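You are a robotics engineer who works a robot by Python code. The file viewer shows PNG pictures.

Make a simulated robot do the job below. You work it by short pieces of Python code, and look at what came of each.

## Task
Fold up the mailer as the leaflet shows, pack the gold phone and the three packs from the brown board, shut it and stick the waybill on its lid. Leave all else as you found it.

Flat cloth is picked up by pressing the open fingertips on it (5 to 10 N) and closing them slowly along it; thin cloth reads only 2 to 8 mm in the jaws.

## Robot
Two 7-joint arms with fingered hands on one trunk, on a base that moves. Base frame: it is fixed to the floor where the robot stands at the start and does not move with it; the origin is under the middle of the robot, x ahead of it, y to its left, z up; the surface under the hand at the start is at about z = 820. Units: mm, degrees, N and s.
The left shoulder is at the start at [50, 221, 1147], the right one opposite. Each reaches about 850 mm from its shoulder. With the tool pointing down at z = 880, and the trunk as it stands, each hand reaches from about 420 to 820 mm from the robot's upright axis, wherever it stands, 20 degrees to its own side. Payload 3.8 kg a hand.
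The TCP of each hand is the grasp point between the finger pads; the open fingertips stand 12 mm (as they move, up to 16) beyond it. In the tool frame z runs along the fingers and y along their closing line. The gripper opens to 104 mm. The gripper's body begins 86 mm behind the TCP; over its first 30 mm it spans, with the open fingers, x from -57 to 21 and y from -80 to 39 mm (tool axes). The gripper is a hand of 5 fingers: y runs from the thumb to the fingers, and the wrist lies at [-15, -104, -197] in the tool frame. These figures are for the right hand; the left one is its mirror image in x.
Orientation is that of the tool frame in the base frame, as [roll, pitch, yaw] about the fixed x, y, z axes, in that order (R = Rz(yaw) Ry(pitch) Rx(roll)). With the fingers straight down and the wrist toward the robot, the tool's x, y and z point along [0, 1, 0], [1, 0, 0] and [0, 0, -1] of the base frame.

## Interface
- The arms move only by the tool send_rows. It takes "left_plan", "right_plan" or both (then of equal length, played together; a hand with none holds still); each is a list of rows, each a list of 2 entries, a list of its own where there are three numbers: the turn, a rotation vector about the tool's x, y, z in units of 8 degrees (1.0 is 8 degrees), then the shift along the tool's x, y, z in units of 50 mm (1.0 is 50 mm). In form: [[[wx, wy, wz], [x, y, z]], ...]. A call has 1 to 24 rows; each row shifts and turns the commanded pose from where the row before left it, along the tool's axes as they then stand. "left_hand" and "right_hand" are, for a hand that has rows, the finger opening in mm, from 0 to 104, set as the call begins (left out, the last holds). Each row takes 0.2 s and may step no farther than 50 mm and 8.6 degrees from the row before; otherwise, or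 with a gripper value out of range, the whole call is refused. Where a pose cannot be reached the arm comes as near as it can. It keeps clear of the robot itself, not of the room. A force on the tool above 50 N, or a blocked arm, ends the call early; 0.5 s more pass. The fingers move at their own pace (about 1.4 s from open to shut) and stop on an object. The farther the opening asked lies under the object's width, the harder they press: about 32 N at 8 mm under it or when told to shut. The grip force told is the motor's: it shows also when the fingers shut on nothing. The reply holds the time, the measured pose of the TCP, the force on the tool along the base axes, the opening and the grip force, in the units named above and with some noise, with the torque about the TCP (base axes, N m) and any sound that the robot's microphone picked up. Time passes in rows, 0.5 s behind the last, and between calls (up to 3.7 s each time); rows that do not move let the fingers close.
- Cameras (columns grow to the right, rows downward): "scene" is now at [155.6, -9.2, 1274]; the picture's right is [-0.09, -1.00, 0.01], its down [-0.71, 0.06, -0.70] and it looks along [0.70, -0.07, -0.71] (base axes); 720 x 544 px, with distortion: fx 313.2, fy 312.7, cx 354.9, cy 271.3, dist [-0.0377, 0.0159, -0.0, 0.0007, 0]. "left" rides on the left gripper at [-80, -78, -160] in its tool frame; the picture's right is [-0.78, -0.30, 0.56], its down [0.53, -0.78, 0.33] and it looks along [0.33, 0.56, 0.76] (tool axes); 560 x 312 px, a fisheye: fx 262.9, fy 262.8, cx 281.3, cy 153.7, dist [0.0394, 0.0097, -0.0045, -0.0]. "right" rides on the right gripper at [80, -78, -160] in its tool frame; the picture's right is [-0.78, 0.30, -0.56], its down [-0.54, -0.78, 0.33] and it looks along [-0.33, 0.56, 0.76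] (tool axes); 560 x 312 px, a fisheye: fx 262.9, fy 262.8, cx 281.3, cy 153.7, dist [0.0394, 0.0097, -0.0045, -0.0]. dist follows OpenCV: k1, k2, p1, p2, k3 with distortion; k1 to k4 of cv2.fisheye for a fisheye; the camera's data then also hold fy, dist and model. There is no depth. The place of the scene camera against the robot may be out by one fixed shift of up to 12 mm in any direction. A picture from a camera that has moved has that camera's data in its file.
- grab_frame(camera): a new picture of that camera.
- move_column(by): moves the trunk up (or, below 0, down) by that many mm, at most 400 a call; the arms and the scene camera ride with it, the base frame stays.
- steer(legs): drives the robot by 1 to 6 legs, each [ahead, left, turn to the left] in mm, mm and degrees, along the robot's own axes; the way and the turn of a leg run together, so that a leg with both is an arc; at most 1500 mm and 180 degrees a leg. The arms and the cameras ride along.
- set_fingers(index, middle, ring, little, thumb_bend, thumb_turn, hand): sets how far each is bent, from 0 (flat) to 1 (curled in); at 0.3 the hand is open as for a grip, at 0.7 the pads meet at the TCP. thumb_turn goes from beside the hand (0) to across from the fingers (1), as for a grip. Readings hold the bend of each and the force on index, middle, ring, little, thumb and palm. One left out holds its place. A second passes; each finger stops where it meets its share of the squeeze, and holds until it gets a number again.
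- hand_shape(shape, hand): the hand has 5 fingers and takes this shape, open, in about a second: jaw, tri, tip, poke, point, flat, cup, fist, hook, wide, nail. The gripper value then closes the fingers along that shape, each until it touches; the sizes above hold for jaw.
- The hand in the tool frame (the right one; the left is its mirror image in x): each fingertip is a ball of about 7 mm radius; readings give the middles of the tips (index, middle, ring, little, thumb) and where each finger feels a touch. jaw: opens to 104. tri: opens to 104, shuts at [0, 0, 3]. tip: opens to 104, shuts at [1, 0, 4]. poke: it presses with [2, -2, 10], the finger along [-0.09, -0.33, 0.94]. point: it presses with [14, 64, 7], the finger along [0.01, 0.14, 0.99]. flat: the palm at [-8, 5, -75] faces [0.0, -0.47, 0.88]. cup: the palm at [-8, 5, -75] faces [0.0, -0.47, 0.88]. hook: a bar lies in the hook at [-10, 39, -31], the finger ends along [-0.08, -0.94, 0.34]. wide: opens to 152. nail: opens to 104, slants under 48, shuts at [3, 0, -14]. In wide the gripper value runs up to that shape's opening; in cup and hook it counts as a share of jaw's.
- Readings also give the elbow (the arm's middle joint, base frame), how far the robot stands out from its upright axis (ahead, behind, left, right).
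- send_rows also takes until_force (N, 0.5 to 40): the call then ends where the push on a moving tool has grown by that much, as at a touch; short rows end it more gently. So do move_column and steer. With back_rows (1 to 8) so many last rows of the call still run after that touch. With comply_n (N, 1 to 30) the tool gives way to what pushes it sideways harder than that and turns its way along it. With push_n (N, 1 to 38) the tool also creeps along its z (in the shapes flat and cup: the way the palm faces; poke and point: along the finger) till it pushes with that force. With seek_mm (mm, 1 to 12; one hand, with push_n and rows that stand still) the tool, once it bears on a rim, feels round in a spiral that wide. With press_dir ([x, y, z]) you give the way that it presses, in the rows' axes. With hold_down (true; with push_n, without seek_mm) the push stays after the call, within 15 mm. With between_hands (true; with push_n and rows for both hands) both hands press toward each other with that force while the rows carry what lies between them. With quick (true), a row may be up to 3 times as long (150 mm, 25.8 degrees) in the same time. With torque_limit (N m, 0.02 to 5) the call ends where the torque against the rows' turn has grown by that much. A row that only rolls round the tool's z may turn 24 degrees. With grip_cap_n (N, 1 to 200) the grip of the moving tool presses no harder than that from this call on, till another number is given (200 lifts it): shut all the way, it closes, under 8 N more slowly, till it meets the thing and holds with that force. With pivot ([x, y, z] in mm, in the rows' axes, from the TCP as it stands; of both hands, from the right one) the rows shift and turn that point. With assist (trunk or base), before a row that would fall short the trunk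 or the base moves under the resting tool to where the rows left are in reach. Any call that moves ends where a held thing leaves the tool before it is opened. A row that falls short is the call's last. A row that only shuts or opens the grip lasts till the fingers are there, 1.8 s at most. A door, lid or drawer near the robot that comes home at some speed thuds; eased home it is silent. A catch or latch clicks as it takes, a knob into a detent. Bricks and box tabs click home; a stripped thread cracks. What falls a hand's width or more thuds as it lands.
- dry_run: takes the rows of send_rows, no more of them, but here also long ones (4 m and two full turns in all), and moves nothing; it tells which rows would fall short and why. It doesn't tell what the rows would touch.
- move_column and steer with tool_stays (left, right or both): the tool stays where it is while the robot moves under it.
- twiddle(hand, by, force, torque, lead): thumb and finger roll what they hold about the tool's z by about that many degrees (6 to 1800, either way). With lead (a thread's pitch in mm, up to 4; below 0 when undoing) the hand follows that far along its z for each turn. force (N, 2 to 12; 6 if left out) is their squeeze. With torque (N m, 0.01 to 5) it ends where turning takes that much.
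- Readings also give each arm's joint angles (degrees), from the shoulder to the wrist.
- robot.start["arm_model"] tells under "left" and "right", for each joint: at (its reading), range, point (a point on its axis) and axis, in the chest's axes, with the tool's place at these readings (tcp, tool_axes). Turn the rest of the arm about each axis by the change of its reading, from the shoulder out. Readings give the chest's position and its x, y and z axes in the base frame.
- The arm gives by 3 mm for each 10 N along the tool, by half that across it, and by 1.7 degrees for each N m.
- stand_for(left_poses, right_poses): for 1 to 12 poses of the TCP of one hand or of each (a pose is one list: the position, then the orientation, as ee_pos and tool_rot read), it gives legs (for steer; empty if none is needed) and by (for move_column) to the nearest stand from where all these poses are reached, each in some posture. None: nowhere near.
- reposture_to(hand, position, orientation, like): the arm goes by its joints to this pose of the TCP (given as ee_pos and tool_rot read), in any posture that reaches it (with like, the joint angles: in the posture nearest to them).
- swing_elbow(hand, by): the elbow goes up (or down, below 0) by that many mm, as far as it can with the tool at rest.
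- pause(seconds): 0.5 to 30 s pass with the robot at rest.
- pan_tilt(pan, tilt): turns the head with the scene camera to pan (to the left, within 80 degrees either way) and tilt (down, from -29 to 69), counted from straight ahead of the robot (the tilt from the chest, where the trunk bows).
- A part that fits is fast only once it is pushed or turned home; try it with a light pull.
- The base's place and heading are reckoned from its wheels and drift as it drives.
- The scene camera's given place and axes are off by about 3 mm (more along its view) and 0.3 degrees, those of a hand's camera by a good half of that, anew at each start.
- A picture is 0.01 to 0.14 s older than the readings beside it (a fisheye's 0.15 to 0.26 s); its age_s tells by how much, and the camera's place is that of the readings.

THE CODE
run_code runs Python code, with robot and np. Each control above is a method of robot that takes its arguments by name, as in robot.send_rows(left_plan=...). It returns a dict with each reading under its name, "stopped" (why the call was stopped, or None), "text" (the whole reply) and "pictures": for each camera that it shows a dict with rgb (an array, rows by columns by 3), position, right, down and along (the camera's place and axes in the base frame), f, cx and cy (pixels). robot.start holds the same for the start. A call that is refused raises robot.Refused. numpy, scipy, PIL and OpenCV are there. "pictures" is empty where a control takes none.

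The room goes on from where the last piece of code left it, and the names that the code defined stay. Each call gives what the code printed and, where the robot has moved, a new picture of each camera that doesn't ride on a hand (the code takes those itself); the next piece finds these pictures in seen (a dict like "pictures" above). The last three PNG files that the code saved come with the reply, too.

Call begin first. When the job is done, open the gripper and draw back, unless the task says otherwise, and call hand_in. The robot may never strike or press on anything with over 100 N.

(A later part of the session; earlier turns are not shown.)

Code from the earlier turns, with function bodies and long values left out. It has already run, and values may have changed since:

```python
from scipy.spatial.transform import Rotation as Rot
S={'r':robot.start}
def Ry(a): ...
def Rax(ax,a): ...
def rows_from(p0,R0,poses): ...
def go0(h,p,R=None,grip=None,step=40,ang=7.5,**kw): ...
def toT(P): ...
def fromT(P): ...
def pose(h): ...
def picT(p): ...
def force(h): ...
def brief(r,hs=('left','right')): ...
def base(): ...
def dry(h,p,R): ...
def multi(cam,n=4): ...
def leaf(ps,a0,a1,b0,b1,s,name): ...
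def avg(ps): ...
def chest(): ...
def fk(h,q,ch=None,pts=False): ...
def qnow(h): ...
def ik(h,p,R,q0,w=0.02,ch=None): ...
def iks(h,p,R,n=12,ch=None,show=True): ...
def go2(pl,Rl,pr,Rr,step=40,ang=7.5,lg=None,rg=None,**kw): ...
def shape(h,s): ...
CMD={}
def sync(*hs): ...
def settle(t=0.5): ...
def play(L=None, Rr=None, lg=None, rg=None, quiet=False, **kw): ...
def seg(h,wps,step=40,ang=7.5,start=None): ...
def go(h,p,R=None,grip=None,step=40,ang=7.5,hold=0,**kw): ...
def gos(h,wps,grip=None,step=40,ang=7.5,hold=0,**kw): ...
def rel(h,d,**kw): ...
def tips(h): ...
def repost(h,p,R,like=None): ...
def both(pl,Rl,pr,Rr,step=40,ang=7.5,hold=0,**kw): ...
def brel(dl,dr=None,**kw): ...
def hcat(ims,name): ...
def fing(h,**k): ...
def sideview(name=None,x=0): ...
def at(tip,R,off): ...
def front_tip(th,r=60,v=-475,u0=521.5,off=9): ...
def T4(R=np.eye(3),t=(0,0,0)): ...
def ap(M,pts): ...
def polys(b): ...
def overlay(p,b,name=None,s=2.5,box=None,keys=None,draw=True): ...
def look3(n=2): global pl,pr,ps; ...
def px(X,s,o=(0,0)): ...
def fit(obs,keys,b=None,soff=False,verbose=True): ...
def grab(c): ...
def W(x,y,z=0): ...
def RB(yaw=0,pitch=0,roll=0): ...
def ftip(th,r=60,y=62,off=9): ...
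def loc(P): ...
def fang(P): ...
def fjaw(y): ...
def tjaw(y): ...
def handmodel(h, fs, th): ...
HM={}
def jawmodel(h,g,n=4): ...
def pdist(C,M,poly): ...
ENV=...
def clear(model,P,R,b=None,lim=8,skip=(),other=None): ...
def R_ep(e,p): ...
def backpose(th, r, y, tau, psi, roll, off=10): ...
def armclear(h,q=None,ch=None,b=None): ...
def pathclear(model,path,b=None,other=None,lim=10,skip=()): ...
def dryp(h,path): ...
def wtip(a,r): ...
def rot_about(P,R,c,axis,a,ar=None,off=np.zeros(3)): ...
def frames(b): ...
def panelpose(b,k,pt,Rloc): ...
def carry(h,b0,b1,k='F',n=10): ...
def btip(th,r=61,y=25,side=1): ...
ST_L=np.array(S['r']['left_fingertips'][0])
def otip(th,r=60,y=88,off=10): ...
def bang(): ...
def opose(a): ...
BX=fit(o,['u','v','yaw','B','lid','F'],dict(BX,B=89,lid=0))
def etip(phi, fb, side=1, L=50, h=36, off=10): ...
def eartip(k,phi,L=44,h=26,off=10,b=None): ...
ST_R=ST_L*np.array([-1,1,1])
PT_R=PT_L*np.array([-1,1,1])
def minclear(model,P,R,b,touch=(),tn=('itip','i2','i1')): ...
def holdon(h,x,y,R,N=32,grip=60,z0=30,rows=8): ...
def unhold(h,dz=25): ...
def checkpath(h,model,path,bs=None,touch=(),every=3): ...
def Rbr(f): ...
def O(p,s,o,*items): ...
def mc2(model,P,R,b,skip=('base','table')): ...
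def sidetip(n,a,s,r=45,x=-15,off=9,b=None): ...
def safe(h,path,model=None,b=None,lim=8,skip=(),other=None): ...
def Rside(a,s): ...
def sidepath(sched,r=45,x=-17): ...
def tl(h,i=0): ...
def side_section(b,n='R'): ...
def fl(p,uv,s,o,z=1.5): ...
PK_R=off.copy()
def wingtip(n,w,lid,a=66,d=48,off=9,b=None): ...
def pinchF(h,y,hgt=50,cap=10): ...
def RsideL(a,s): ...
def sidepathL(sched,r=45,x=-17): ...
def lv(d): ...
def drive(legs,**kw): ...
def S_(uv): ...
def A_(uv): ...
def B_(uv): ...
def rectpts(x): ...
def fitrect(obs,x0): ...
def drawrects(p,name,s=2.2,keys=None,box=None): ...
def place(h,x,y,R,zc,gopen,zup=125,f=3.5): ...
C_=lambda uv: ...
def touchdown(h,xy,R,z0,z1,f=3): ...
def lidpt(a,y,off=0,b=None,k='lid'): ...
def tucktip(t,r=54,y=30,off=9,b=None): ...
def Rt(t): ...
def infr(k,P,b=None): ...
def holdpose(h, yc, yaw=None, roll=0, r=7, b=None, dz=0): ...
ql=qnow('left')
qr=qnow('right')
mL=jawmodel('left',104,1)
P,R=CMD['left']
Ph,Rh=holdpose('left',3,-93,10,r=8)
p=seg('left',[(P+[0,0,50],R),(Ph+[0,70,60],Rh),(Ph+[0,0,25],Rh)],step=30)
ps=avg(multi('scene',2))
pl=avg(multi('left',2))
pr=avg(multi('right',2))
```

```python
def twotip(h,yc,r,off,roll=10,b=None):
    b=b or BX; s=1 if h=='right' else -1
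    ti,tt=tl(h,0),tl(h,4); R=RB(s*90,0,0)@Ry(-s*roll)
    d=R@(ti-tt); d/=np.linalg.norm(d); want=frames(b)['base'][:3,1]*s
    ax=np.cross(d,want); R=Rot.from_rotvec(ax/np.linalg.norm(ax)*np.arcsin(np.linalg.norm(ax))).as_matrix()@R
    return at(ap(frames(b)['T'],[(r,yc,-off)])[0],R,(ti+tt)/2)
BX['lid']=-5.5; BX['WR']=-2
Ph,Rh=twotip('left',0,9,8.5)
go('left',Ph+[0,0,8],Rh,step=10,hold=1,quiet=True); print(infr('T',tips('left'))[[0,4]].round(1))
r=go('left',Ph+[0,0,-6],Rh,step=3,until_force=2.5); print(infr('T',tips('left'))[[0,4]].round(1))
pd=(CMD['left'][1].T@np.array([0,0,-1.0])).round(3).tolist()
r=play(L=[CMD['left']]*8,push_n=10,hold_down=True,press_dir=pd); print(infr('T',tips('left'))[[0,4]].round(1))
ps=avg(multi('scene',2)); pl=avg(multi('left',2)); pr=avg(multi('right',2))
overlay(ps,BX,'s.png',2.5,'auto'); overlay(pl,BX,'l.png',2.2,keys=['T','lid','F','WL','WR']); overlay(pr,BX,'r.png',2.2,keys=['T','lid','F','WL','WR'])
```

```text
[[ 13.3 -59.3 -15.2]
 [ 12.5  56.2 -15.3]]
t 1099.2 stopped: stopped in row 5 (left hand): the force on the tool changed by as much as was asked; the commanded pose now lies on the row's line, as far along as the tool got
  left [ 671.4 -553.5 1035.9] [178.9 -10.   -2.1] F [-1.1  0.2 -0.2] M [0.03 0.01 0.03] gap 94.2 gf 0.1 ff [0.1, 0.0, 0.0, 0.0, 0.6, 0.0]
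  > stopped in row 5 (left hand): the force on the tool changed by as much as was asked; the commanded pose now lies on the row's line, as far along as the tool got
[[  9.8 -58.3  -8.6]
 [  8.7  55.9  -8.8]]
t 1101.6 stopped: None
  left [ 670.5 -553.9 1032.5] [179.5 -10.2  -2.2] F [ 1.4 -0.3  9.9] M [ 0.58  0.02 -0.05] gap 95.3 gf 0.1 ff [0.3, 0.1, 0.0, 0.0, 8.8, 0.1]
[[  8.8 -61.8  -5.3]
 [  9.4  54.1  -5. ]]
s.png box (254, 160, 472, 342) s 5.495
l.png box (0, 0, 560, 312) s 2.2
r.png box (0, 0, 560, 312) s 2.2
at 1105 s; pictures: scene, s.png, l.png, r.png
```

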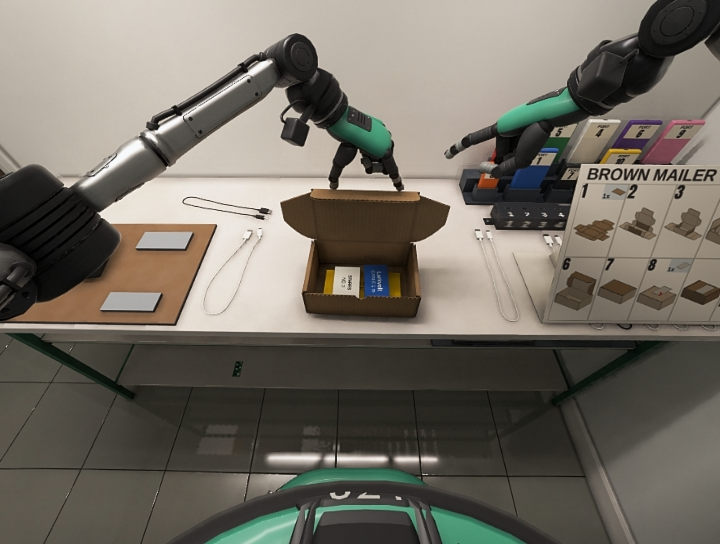

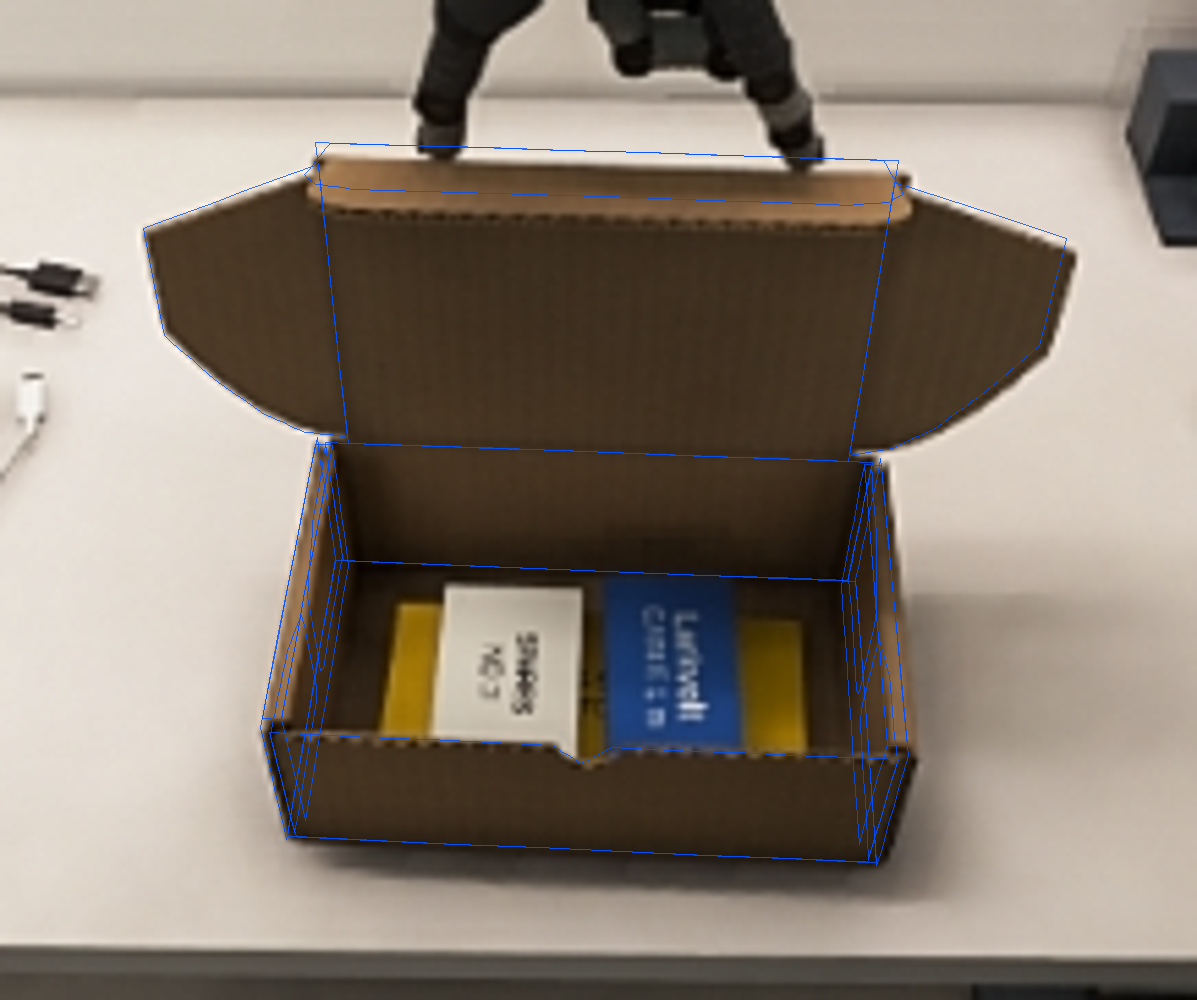

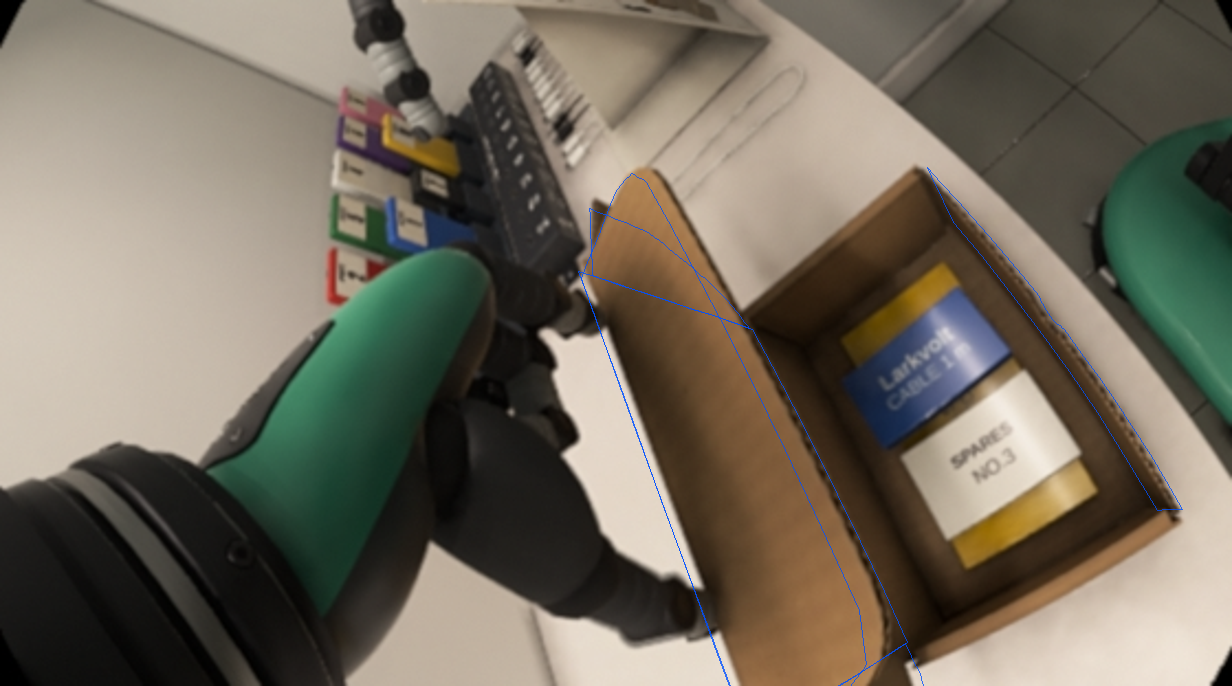

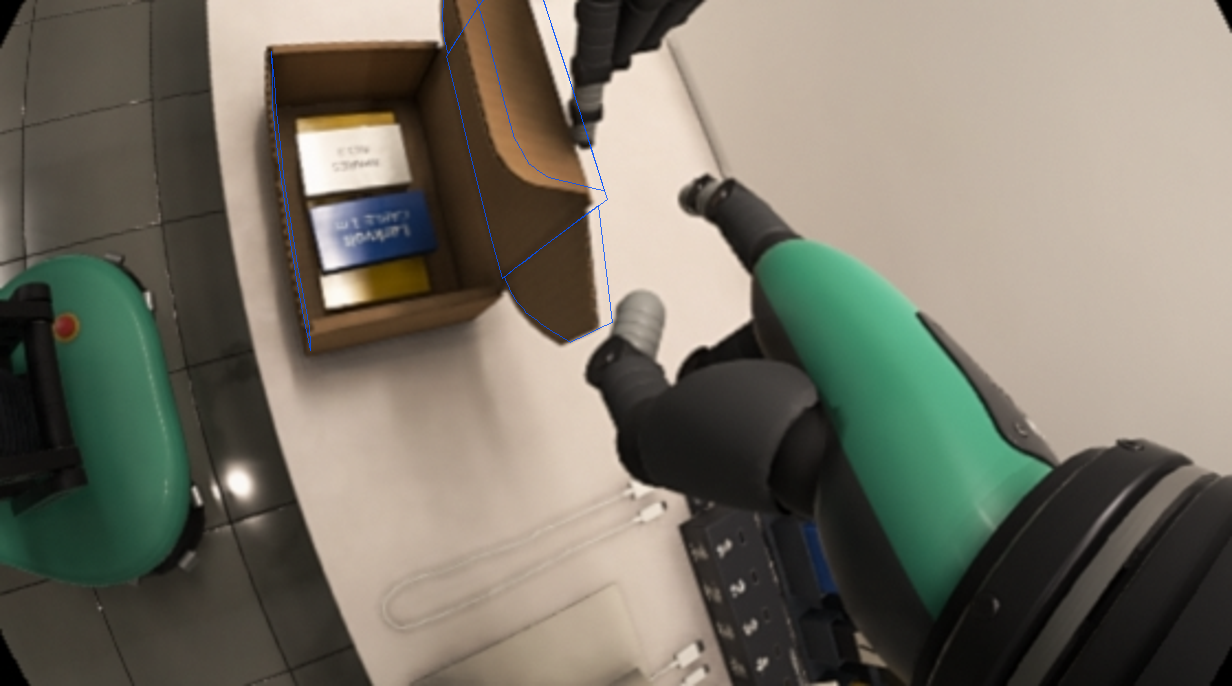

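```python
unhold('left',18)
ps=avg(multi('scene',2)); pl=avg(multi('left',2)); pr=avg(multi('right',2))
b=dict(BX); b['lid']=-3
overlay(ps,b,'s.png',2.5,'auto'); overlay(pl,b,'l.png',2.2,keys=['T','lid','F','WL','WR']); overlay(pr,b,'r.png',2.2,keys=['T','lid','F','WL','WR'])
```

```text
s.png box (254, 162, 473, 342) s 5.556
l.png box (0, 0, 560, 312) s 2.2
r.png box (0, 0, 560, 312) s 2.2
at 1109 s; pictures: scene, s.png, l.png, r.png
```

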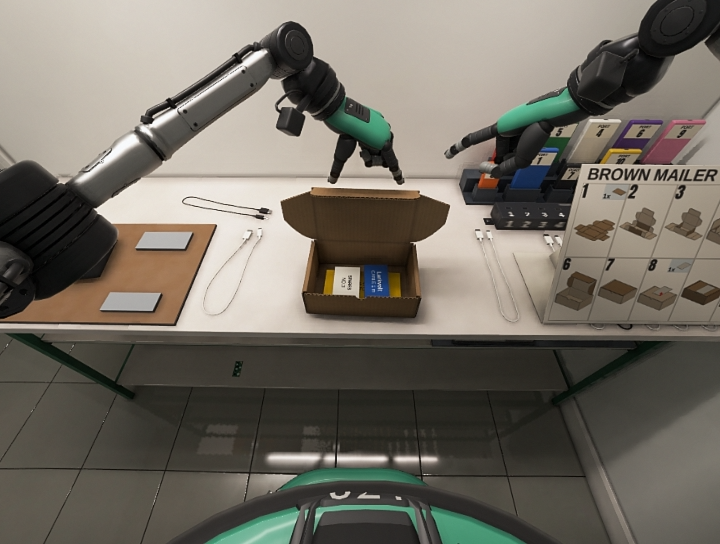

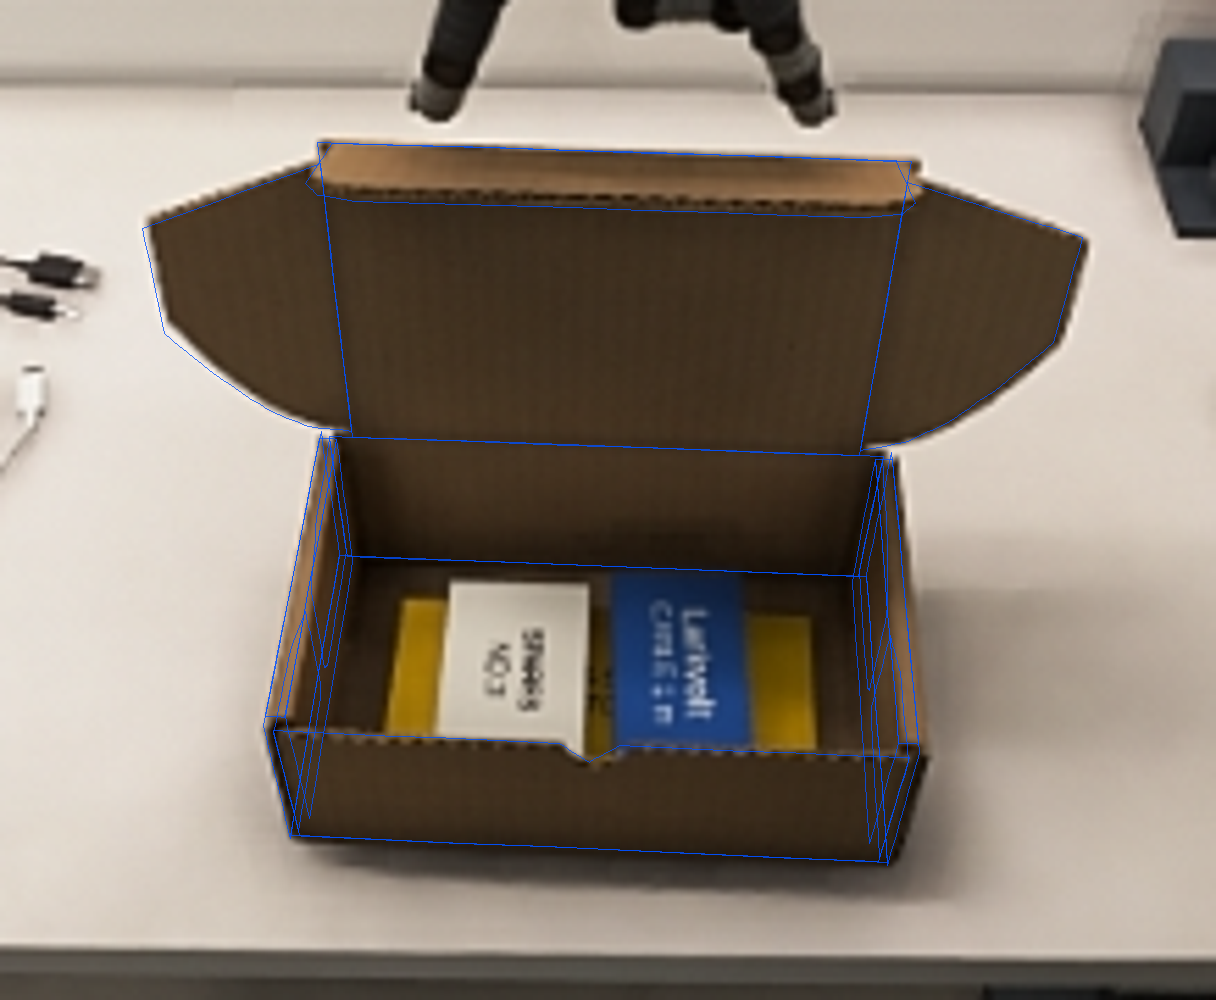

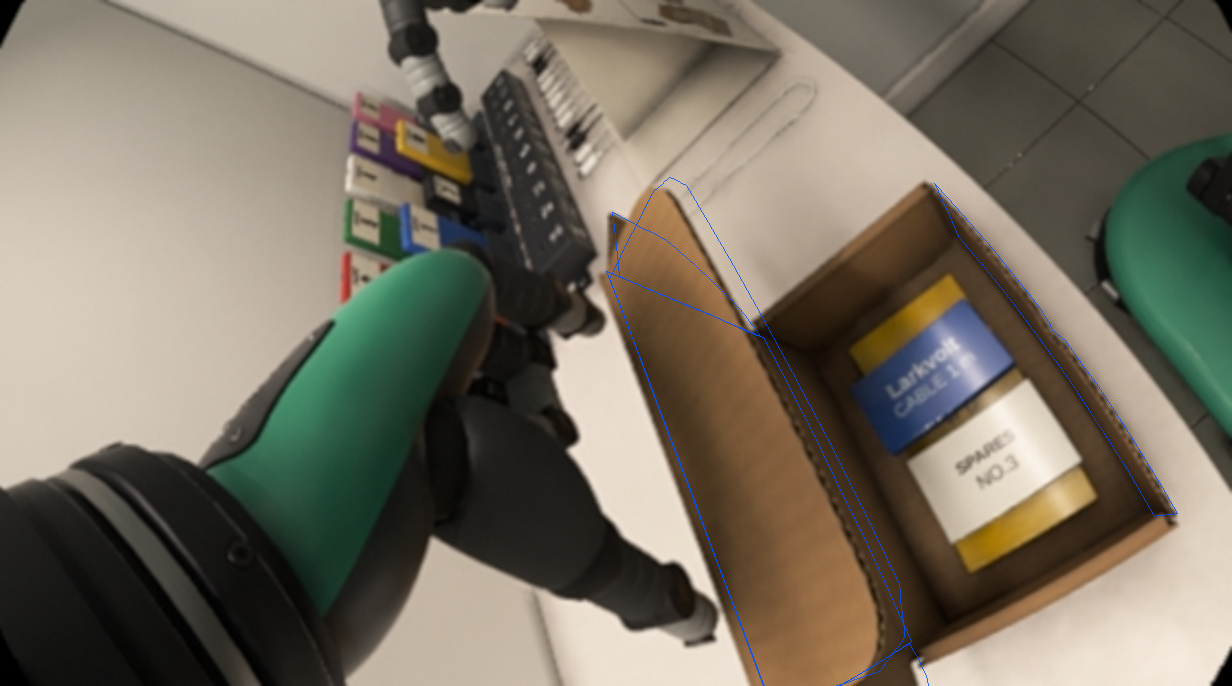

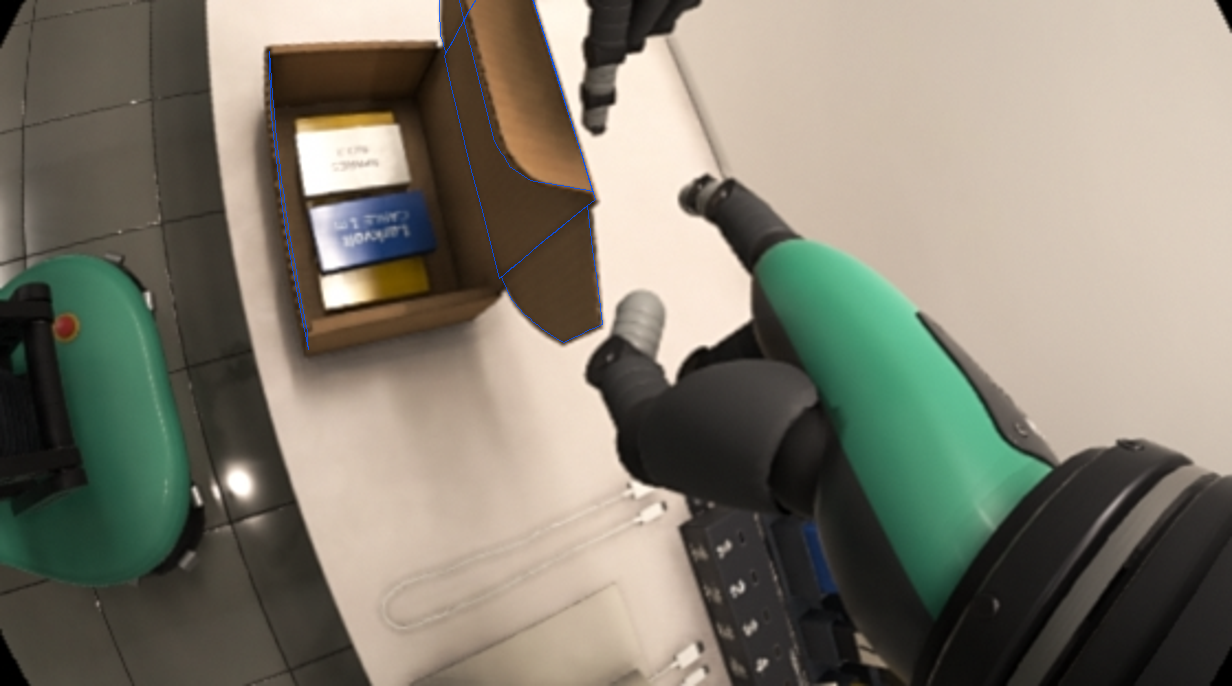

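```python
BX['lid']=-3.6; BX['v']=-548
Ph,Rh=twotip('left',0,16,8.5)
Rh=Rot.from_rotvec(frames(BX)['base'][:3,0]*np.radians(0.9)).as_matrix()@Rh
go('left',Ph+[0,0,8],Rh,step=10,hold=1,quiet=True); print(infr('T',tips('left'))[[0,4]].round(1))
r=go('left',Ph+[0,0,-3],Rh,step=3,quiet=True)
pd=(CMD['left'][1].T@np.array([0,0,-1.0])).round(3).tolist()
r=play(L=[CMD['left']]*8,push_n=9,hold_down=True,press_dir=pd); print(infr('T',tips('left'))[[0,4]].round(1))
ps=avg(multi('scene',2)); pl=avg(multi('left',2)); pr=avg(multi('right',2))
overlay(ps,BX,'s.png',2.5,'auto'); overlay(pl,BX,'l.png',2.2,keys=['T','lid','F','WL','WR']); overlay(pr,BX,'r.png',2.2,keys=['T','lid','F','WL','WR'])
```

```text
[[ 17.2 -58.9 -14.7]
 [ 18.9  59.2 -16. ]]
t 1113.0 stopped: None
  left [ 659.6 -552.8 1031.7] [-179.6  -10.3   -1.7] F [-0.1  0.1  6.9] M [-0.28  0.    0.02] gap 99.6 gf 0.0 ff [5.4, 0.0, 0.0, 0.0, 1.1, 0.0]
[[ 13.4 -60.3  -1.5]
 [ 15.5  56.2  -3.1]]
s.png box (254, 161, 473, 342) s 5.525
l.png box (0, 0, 560, 312) s 2.2
r.png box (0, 0, 560, 312) s 2.2
at 1113 s; pictures: scene, s.png, l.png, r.png
```

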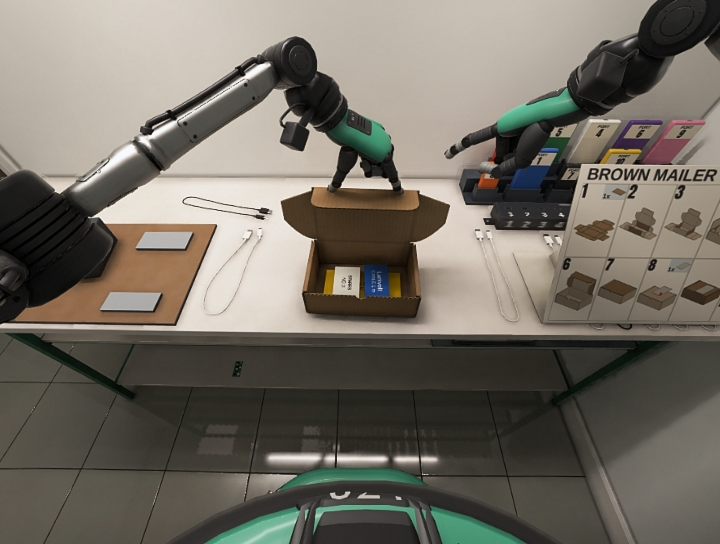

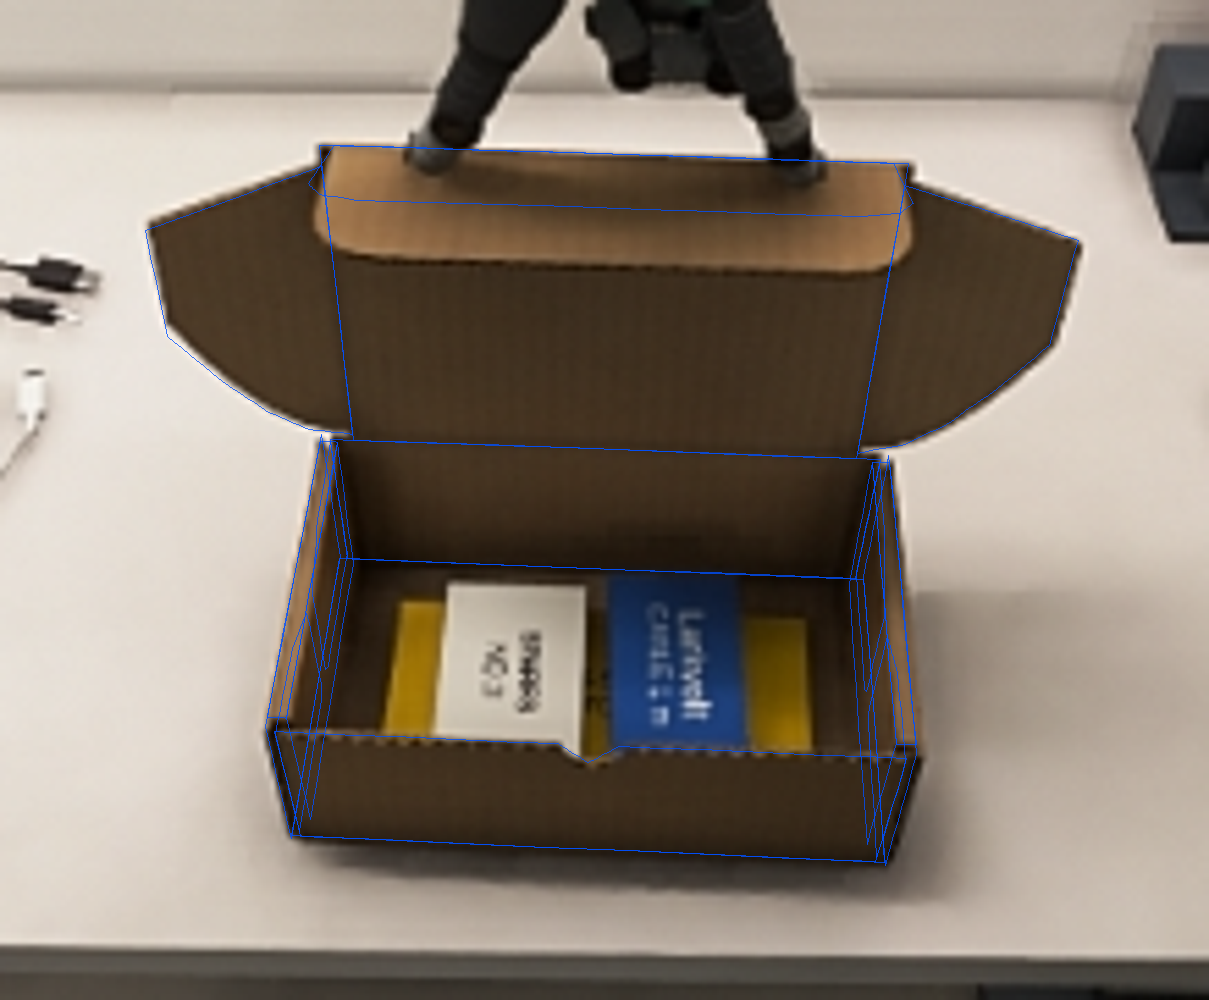

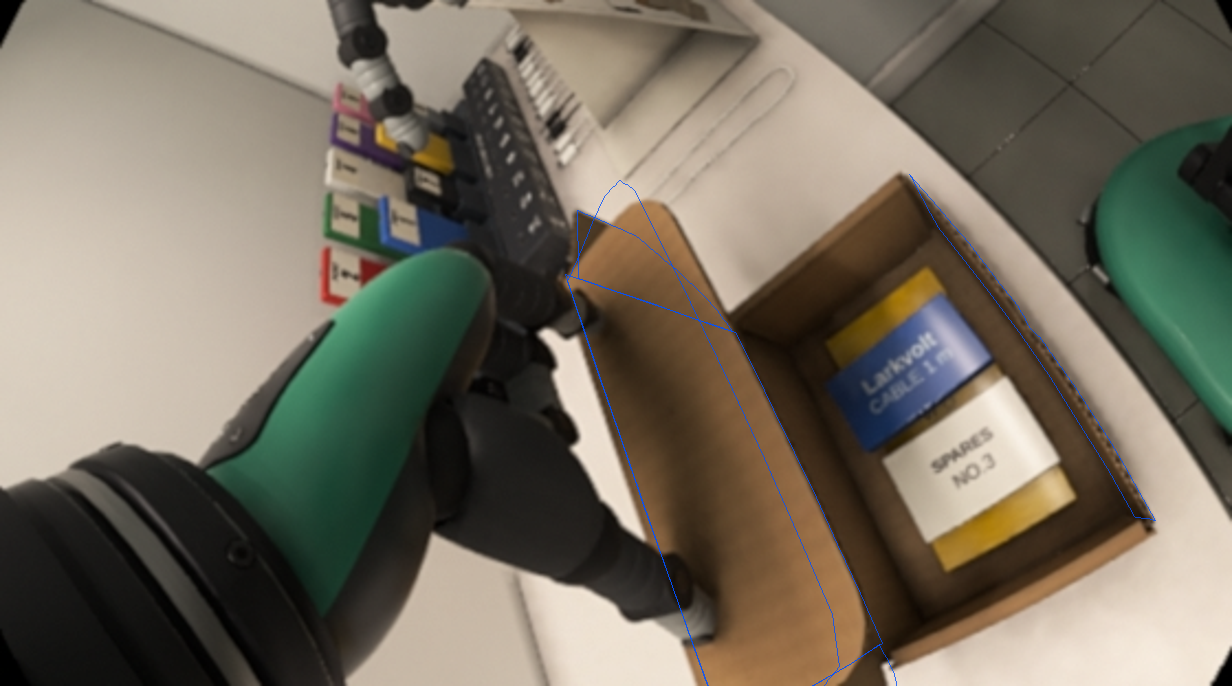

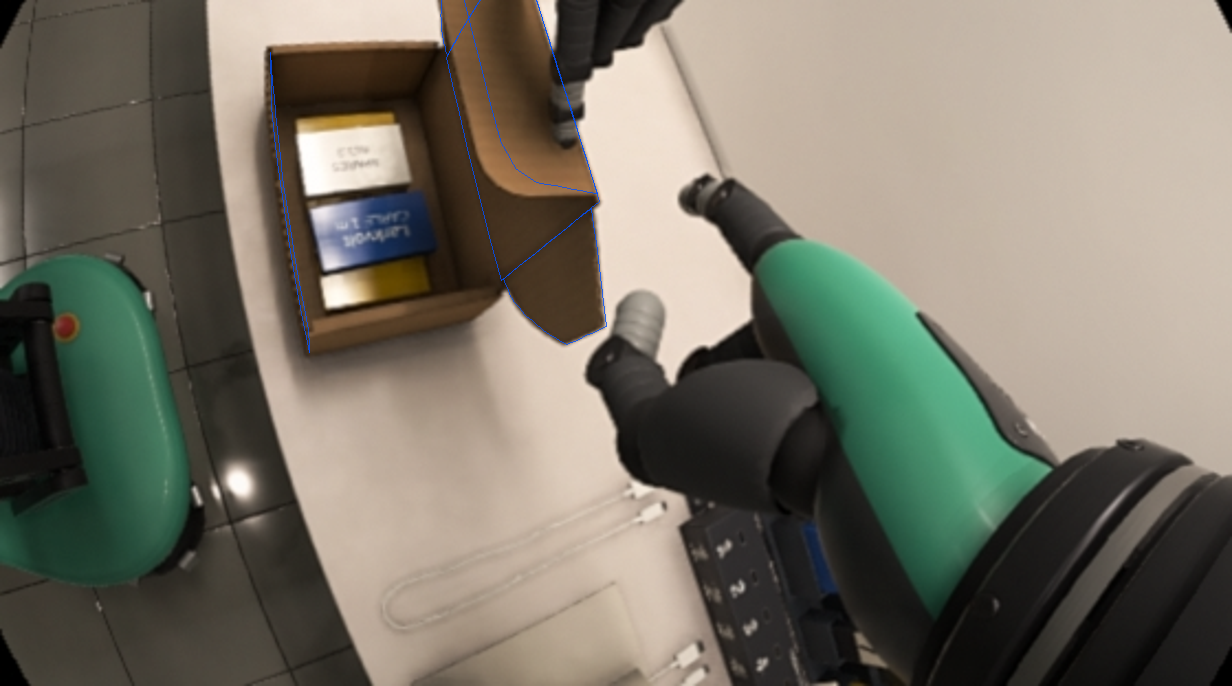

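```python
BX['T']=90
def wpose(n,w,d=50,a=64,off=-9):
    s=1 if n=='R' else -1; f=np.clip(w/110,0,1)
    R=RB(s*(68-15*f),-8+4*f)
    return at(wingtip(n,w,BX['lid'],a=a,d=d,off=off)[0],R,tl('right' if n=='R' else 'left',0))
A=wpose('R',-25,d=92); B_=wpose('R',-18,d=52)
p=seg('right',[(A[0]+[0,-5,50],A[1]),A],step=30)
mS=HM['right']['flat1']
if safe('right',p,mS,other=(mL,*CMD['left'])):
    play(Rr=p,quiet=True)
    p=seg('right',[B_]+[wpose('R',w) for w in np.arange(-6,61,6)],step=10)
    print(pathclear(mS,p,BX,lim=8,skip=('WR',)))
    if safe('right',p):
        r=play(Rr=p+[p[-1]]); brief(r,('left',))
b=dict(BX); b['WR']=60
ps=avg(multi('scene',2)); pl=avg(multi('left',2)); pr=avg(multi('right',2))
overlay(ps,b,'s.png',2.5,'auto'); overlay(pl,b,'l.png',2.2,keys=['T','lid','F','WL','WR']); overlay(pr,b,'r.png',2.2,keys=['T','lid','F','WL','WR'])
```

```text
CLEAR {'leaflet': (6, 'wrist0', 5)}
s.png box (254, 161, 460, 342) s 5.525
l.png box (0, 0, 560, 312) s 2.2
r.png box (0, 0, 560, 312) s 2.2
at 1113 s; pictures: scene, s.png, l.png, r.png
```

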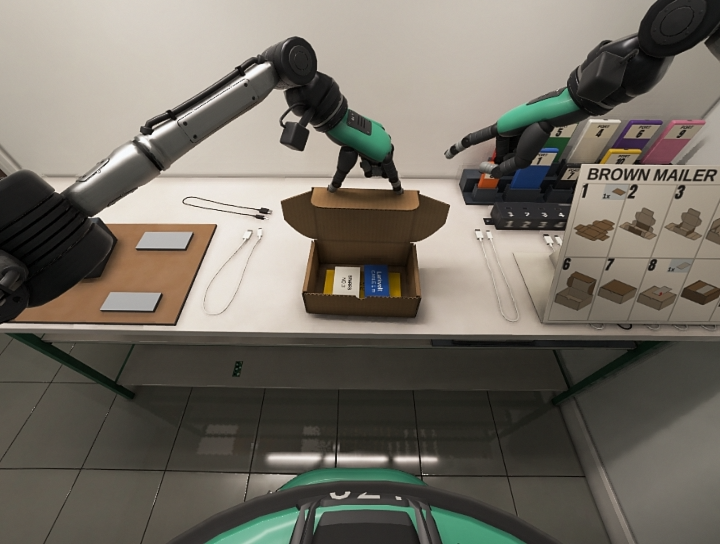

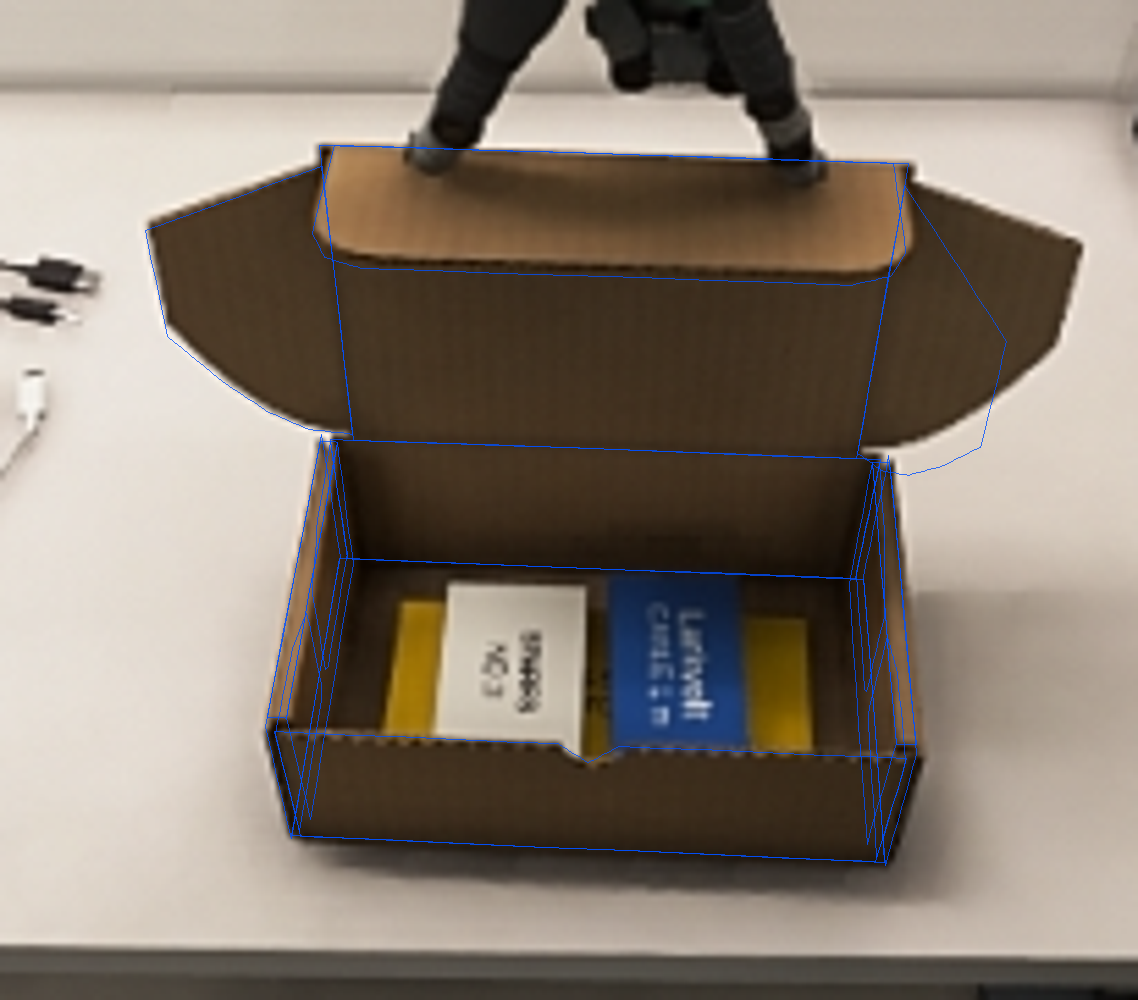

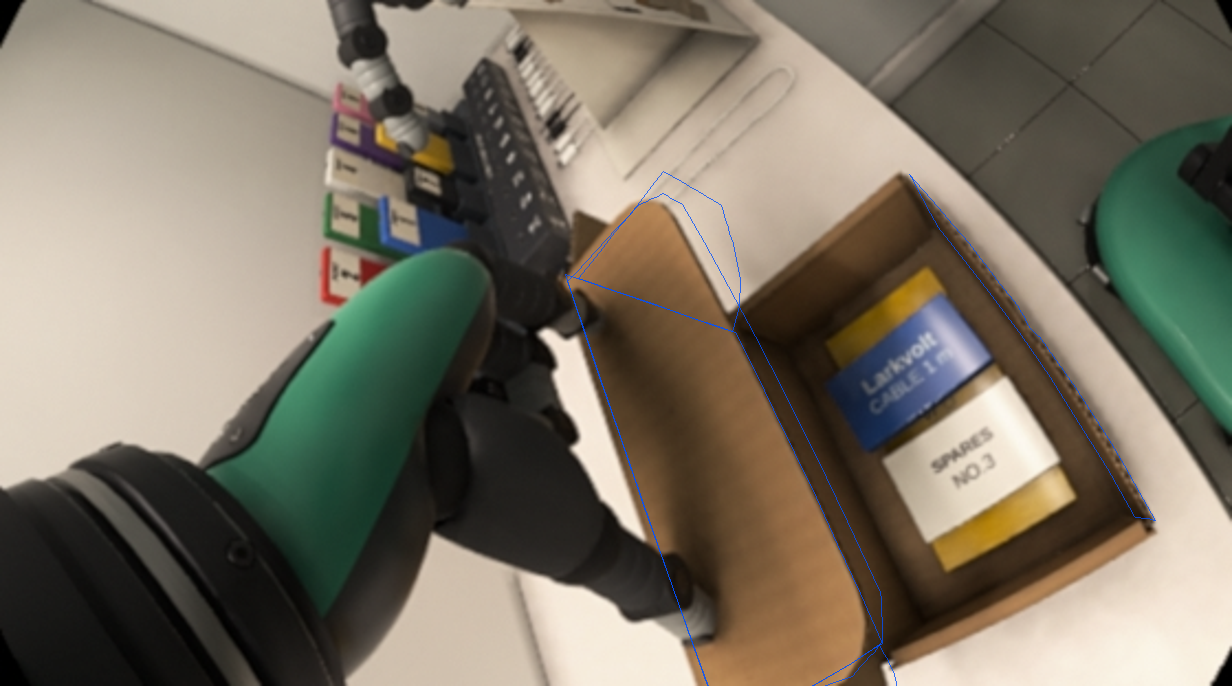

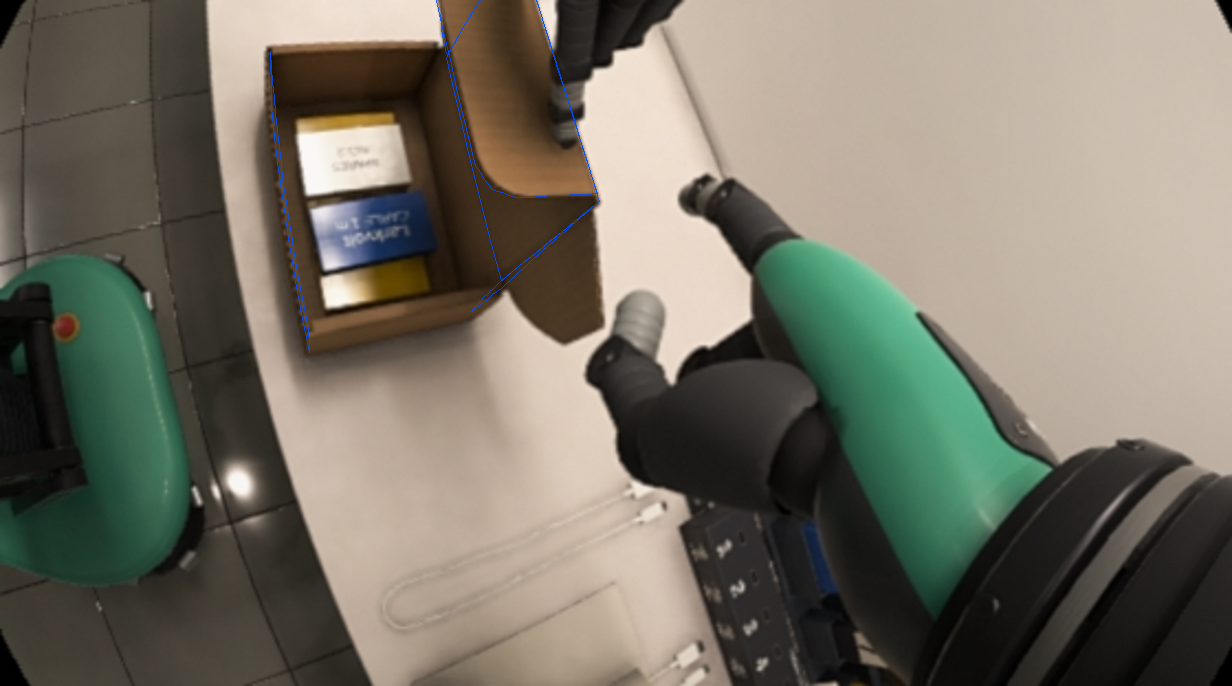

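```python
def wpose(n,w,d=50,a=64,off=-9):
    s=1 if n=='R' else -1; f=np.clip(w/90,0,1)
    R=RB(s*(58-6*f),-15+10*f)
    return at(wingtip(n,w,BX['lid'],a=a,d=d,off=off)[0],R,tl('right' if n=='R' else 'left',0))
def report(h,path,model,b,skip=(),every=1):
    q=qnow(h); worst=(999,None); mm=999
    for i,(P,R) in enumerate(path[::every]):
        q,e,m=ik(h,P,R,q); a=armclear(h,q); mm=min(mm,m)
        if a['leaflet']<worst[0]: worst=(a['leaflet'],i)
    print('arm-leaflet',worst,'joint margin',round(mm),'hand',pathclear(model,path,b,lim=45,skip=skip))
A=wpose('R',-22,d=90); B_=wpose('R',-18,d=54)
p1=seg('right',[(A[0]+[0,0,60],A[1]),A],step=30)
p2=seg('right',[B_]+[wpose('R',w) for w in np.arange(-6,61,6)],step=10,start=A)
report('right',p1,mS,BX); report('right',p2,mS,BX,skip=('WR',))
print([clear(mS,*wpose('R',w),wingtip('R',w,BX['lid'])[1],lim=10) for w in (-18,0,20,40,60,90,128)])
```

```text
arm-leaflet (52, 5) joint margin 39 hand {'WR': (4, 'i1', 38), 'leaflet': (5, 'wrist0', 33)}
arm-leaflet (56, 0) joint margin 39 hand {'leaflet': (0, 'wrist0', 41), 'lid': (14, 'itip', 42)}
[{'WR': ('i1', -9)}, {'WR': ('i1', -4)}, {'WR': ('i1', 0)}, {'WR': ('i1', 4)}, {'WR': ('itip', 4)}, {'WR': ('itip', 2)}, {'WR': ('itip', -1)}]
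at 1113 s; pictures: none, as the robot has not moved
```

```python
if safe('right',p1,mS,other=(mL,*CMD['left'])):
    play(Rr=p1,quiet=True)
    if safe('right',p2):
        r=play(Rr=p2+[p2[-1]]); brief(r,('left',))
b=dict(BX); b['WR']=60
def look(b,keys=('T','lid','F','WL','WR'),n=2):
    global ps,pl,pr
    ps=avg(multi('scene',n)); pl=avg(multi('left',n)); pr=avg(multi('right',n))
    overlay(ps,b,'s.png',2.5,'auto'); overlay(pl,b,'l.png',2.2,keys=keys); overlay(pr,b,'r.png',2.2,keys=keys)
look(b)
```

```text
t 1119.6 stopped: None
  right [ 575.5 -758.7  949.1] [-171.8    0.3  141.5] F [-0.6 -2.8  0.4] M [ 0.06 -0.02 -0.06] gap 53.5 gf 0.7 ff [1.9, 0.1, 0.1, 0.0, 0.0, 0.0]
t 1119.6 stopped: None
  left [ 660.5 -551.3 1028.9] [-179.1  -10.5   -2.2] F [0.9 3.6 8.2] M [-0.03  0.01  0.  ] gap 95.2 gf 0.0 ff [4.4, 0.0, 0.0, 0.0, 3.8, 0.0]
s.png box (255, 162, 460, 342) s 5.556
l.png box (0, 0, 560, 312) s 2.2
r.png box (0, 0, 560, 312) s 2.2
at 1123 s; pictures: scene, s.png, l.png, r.png
```

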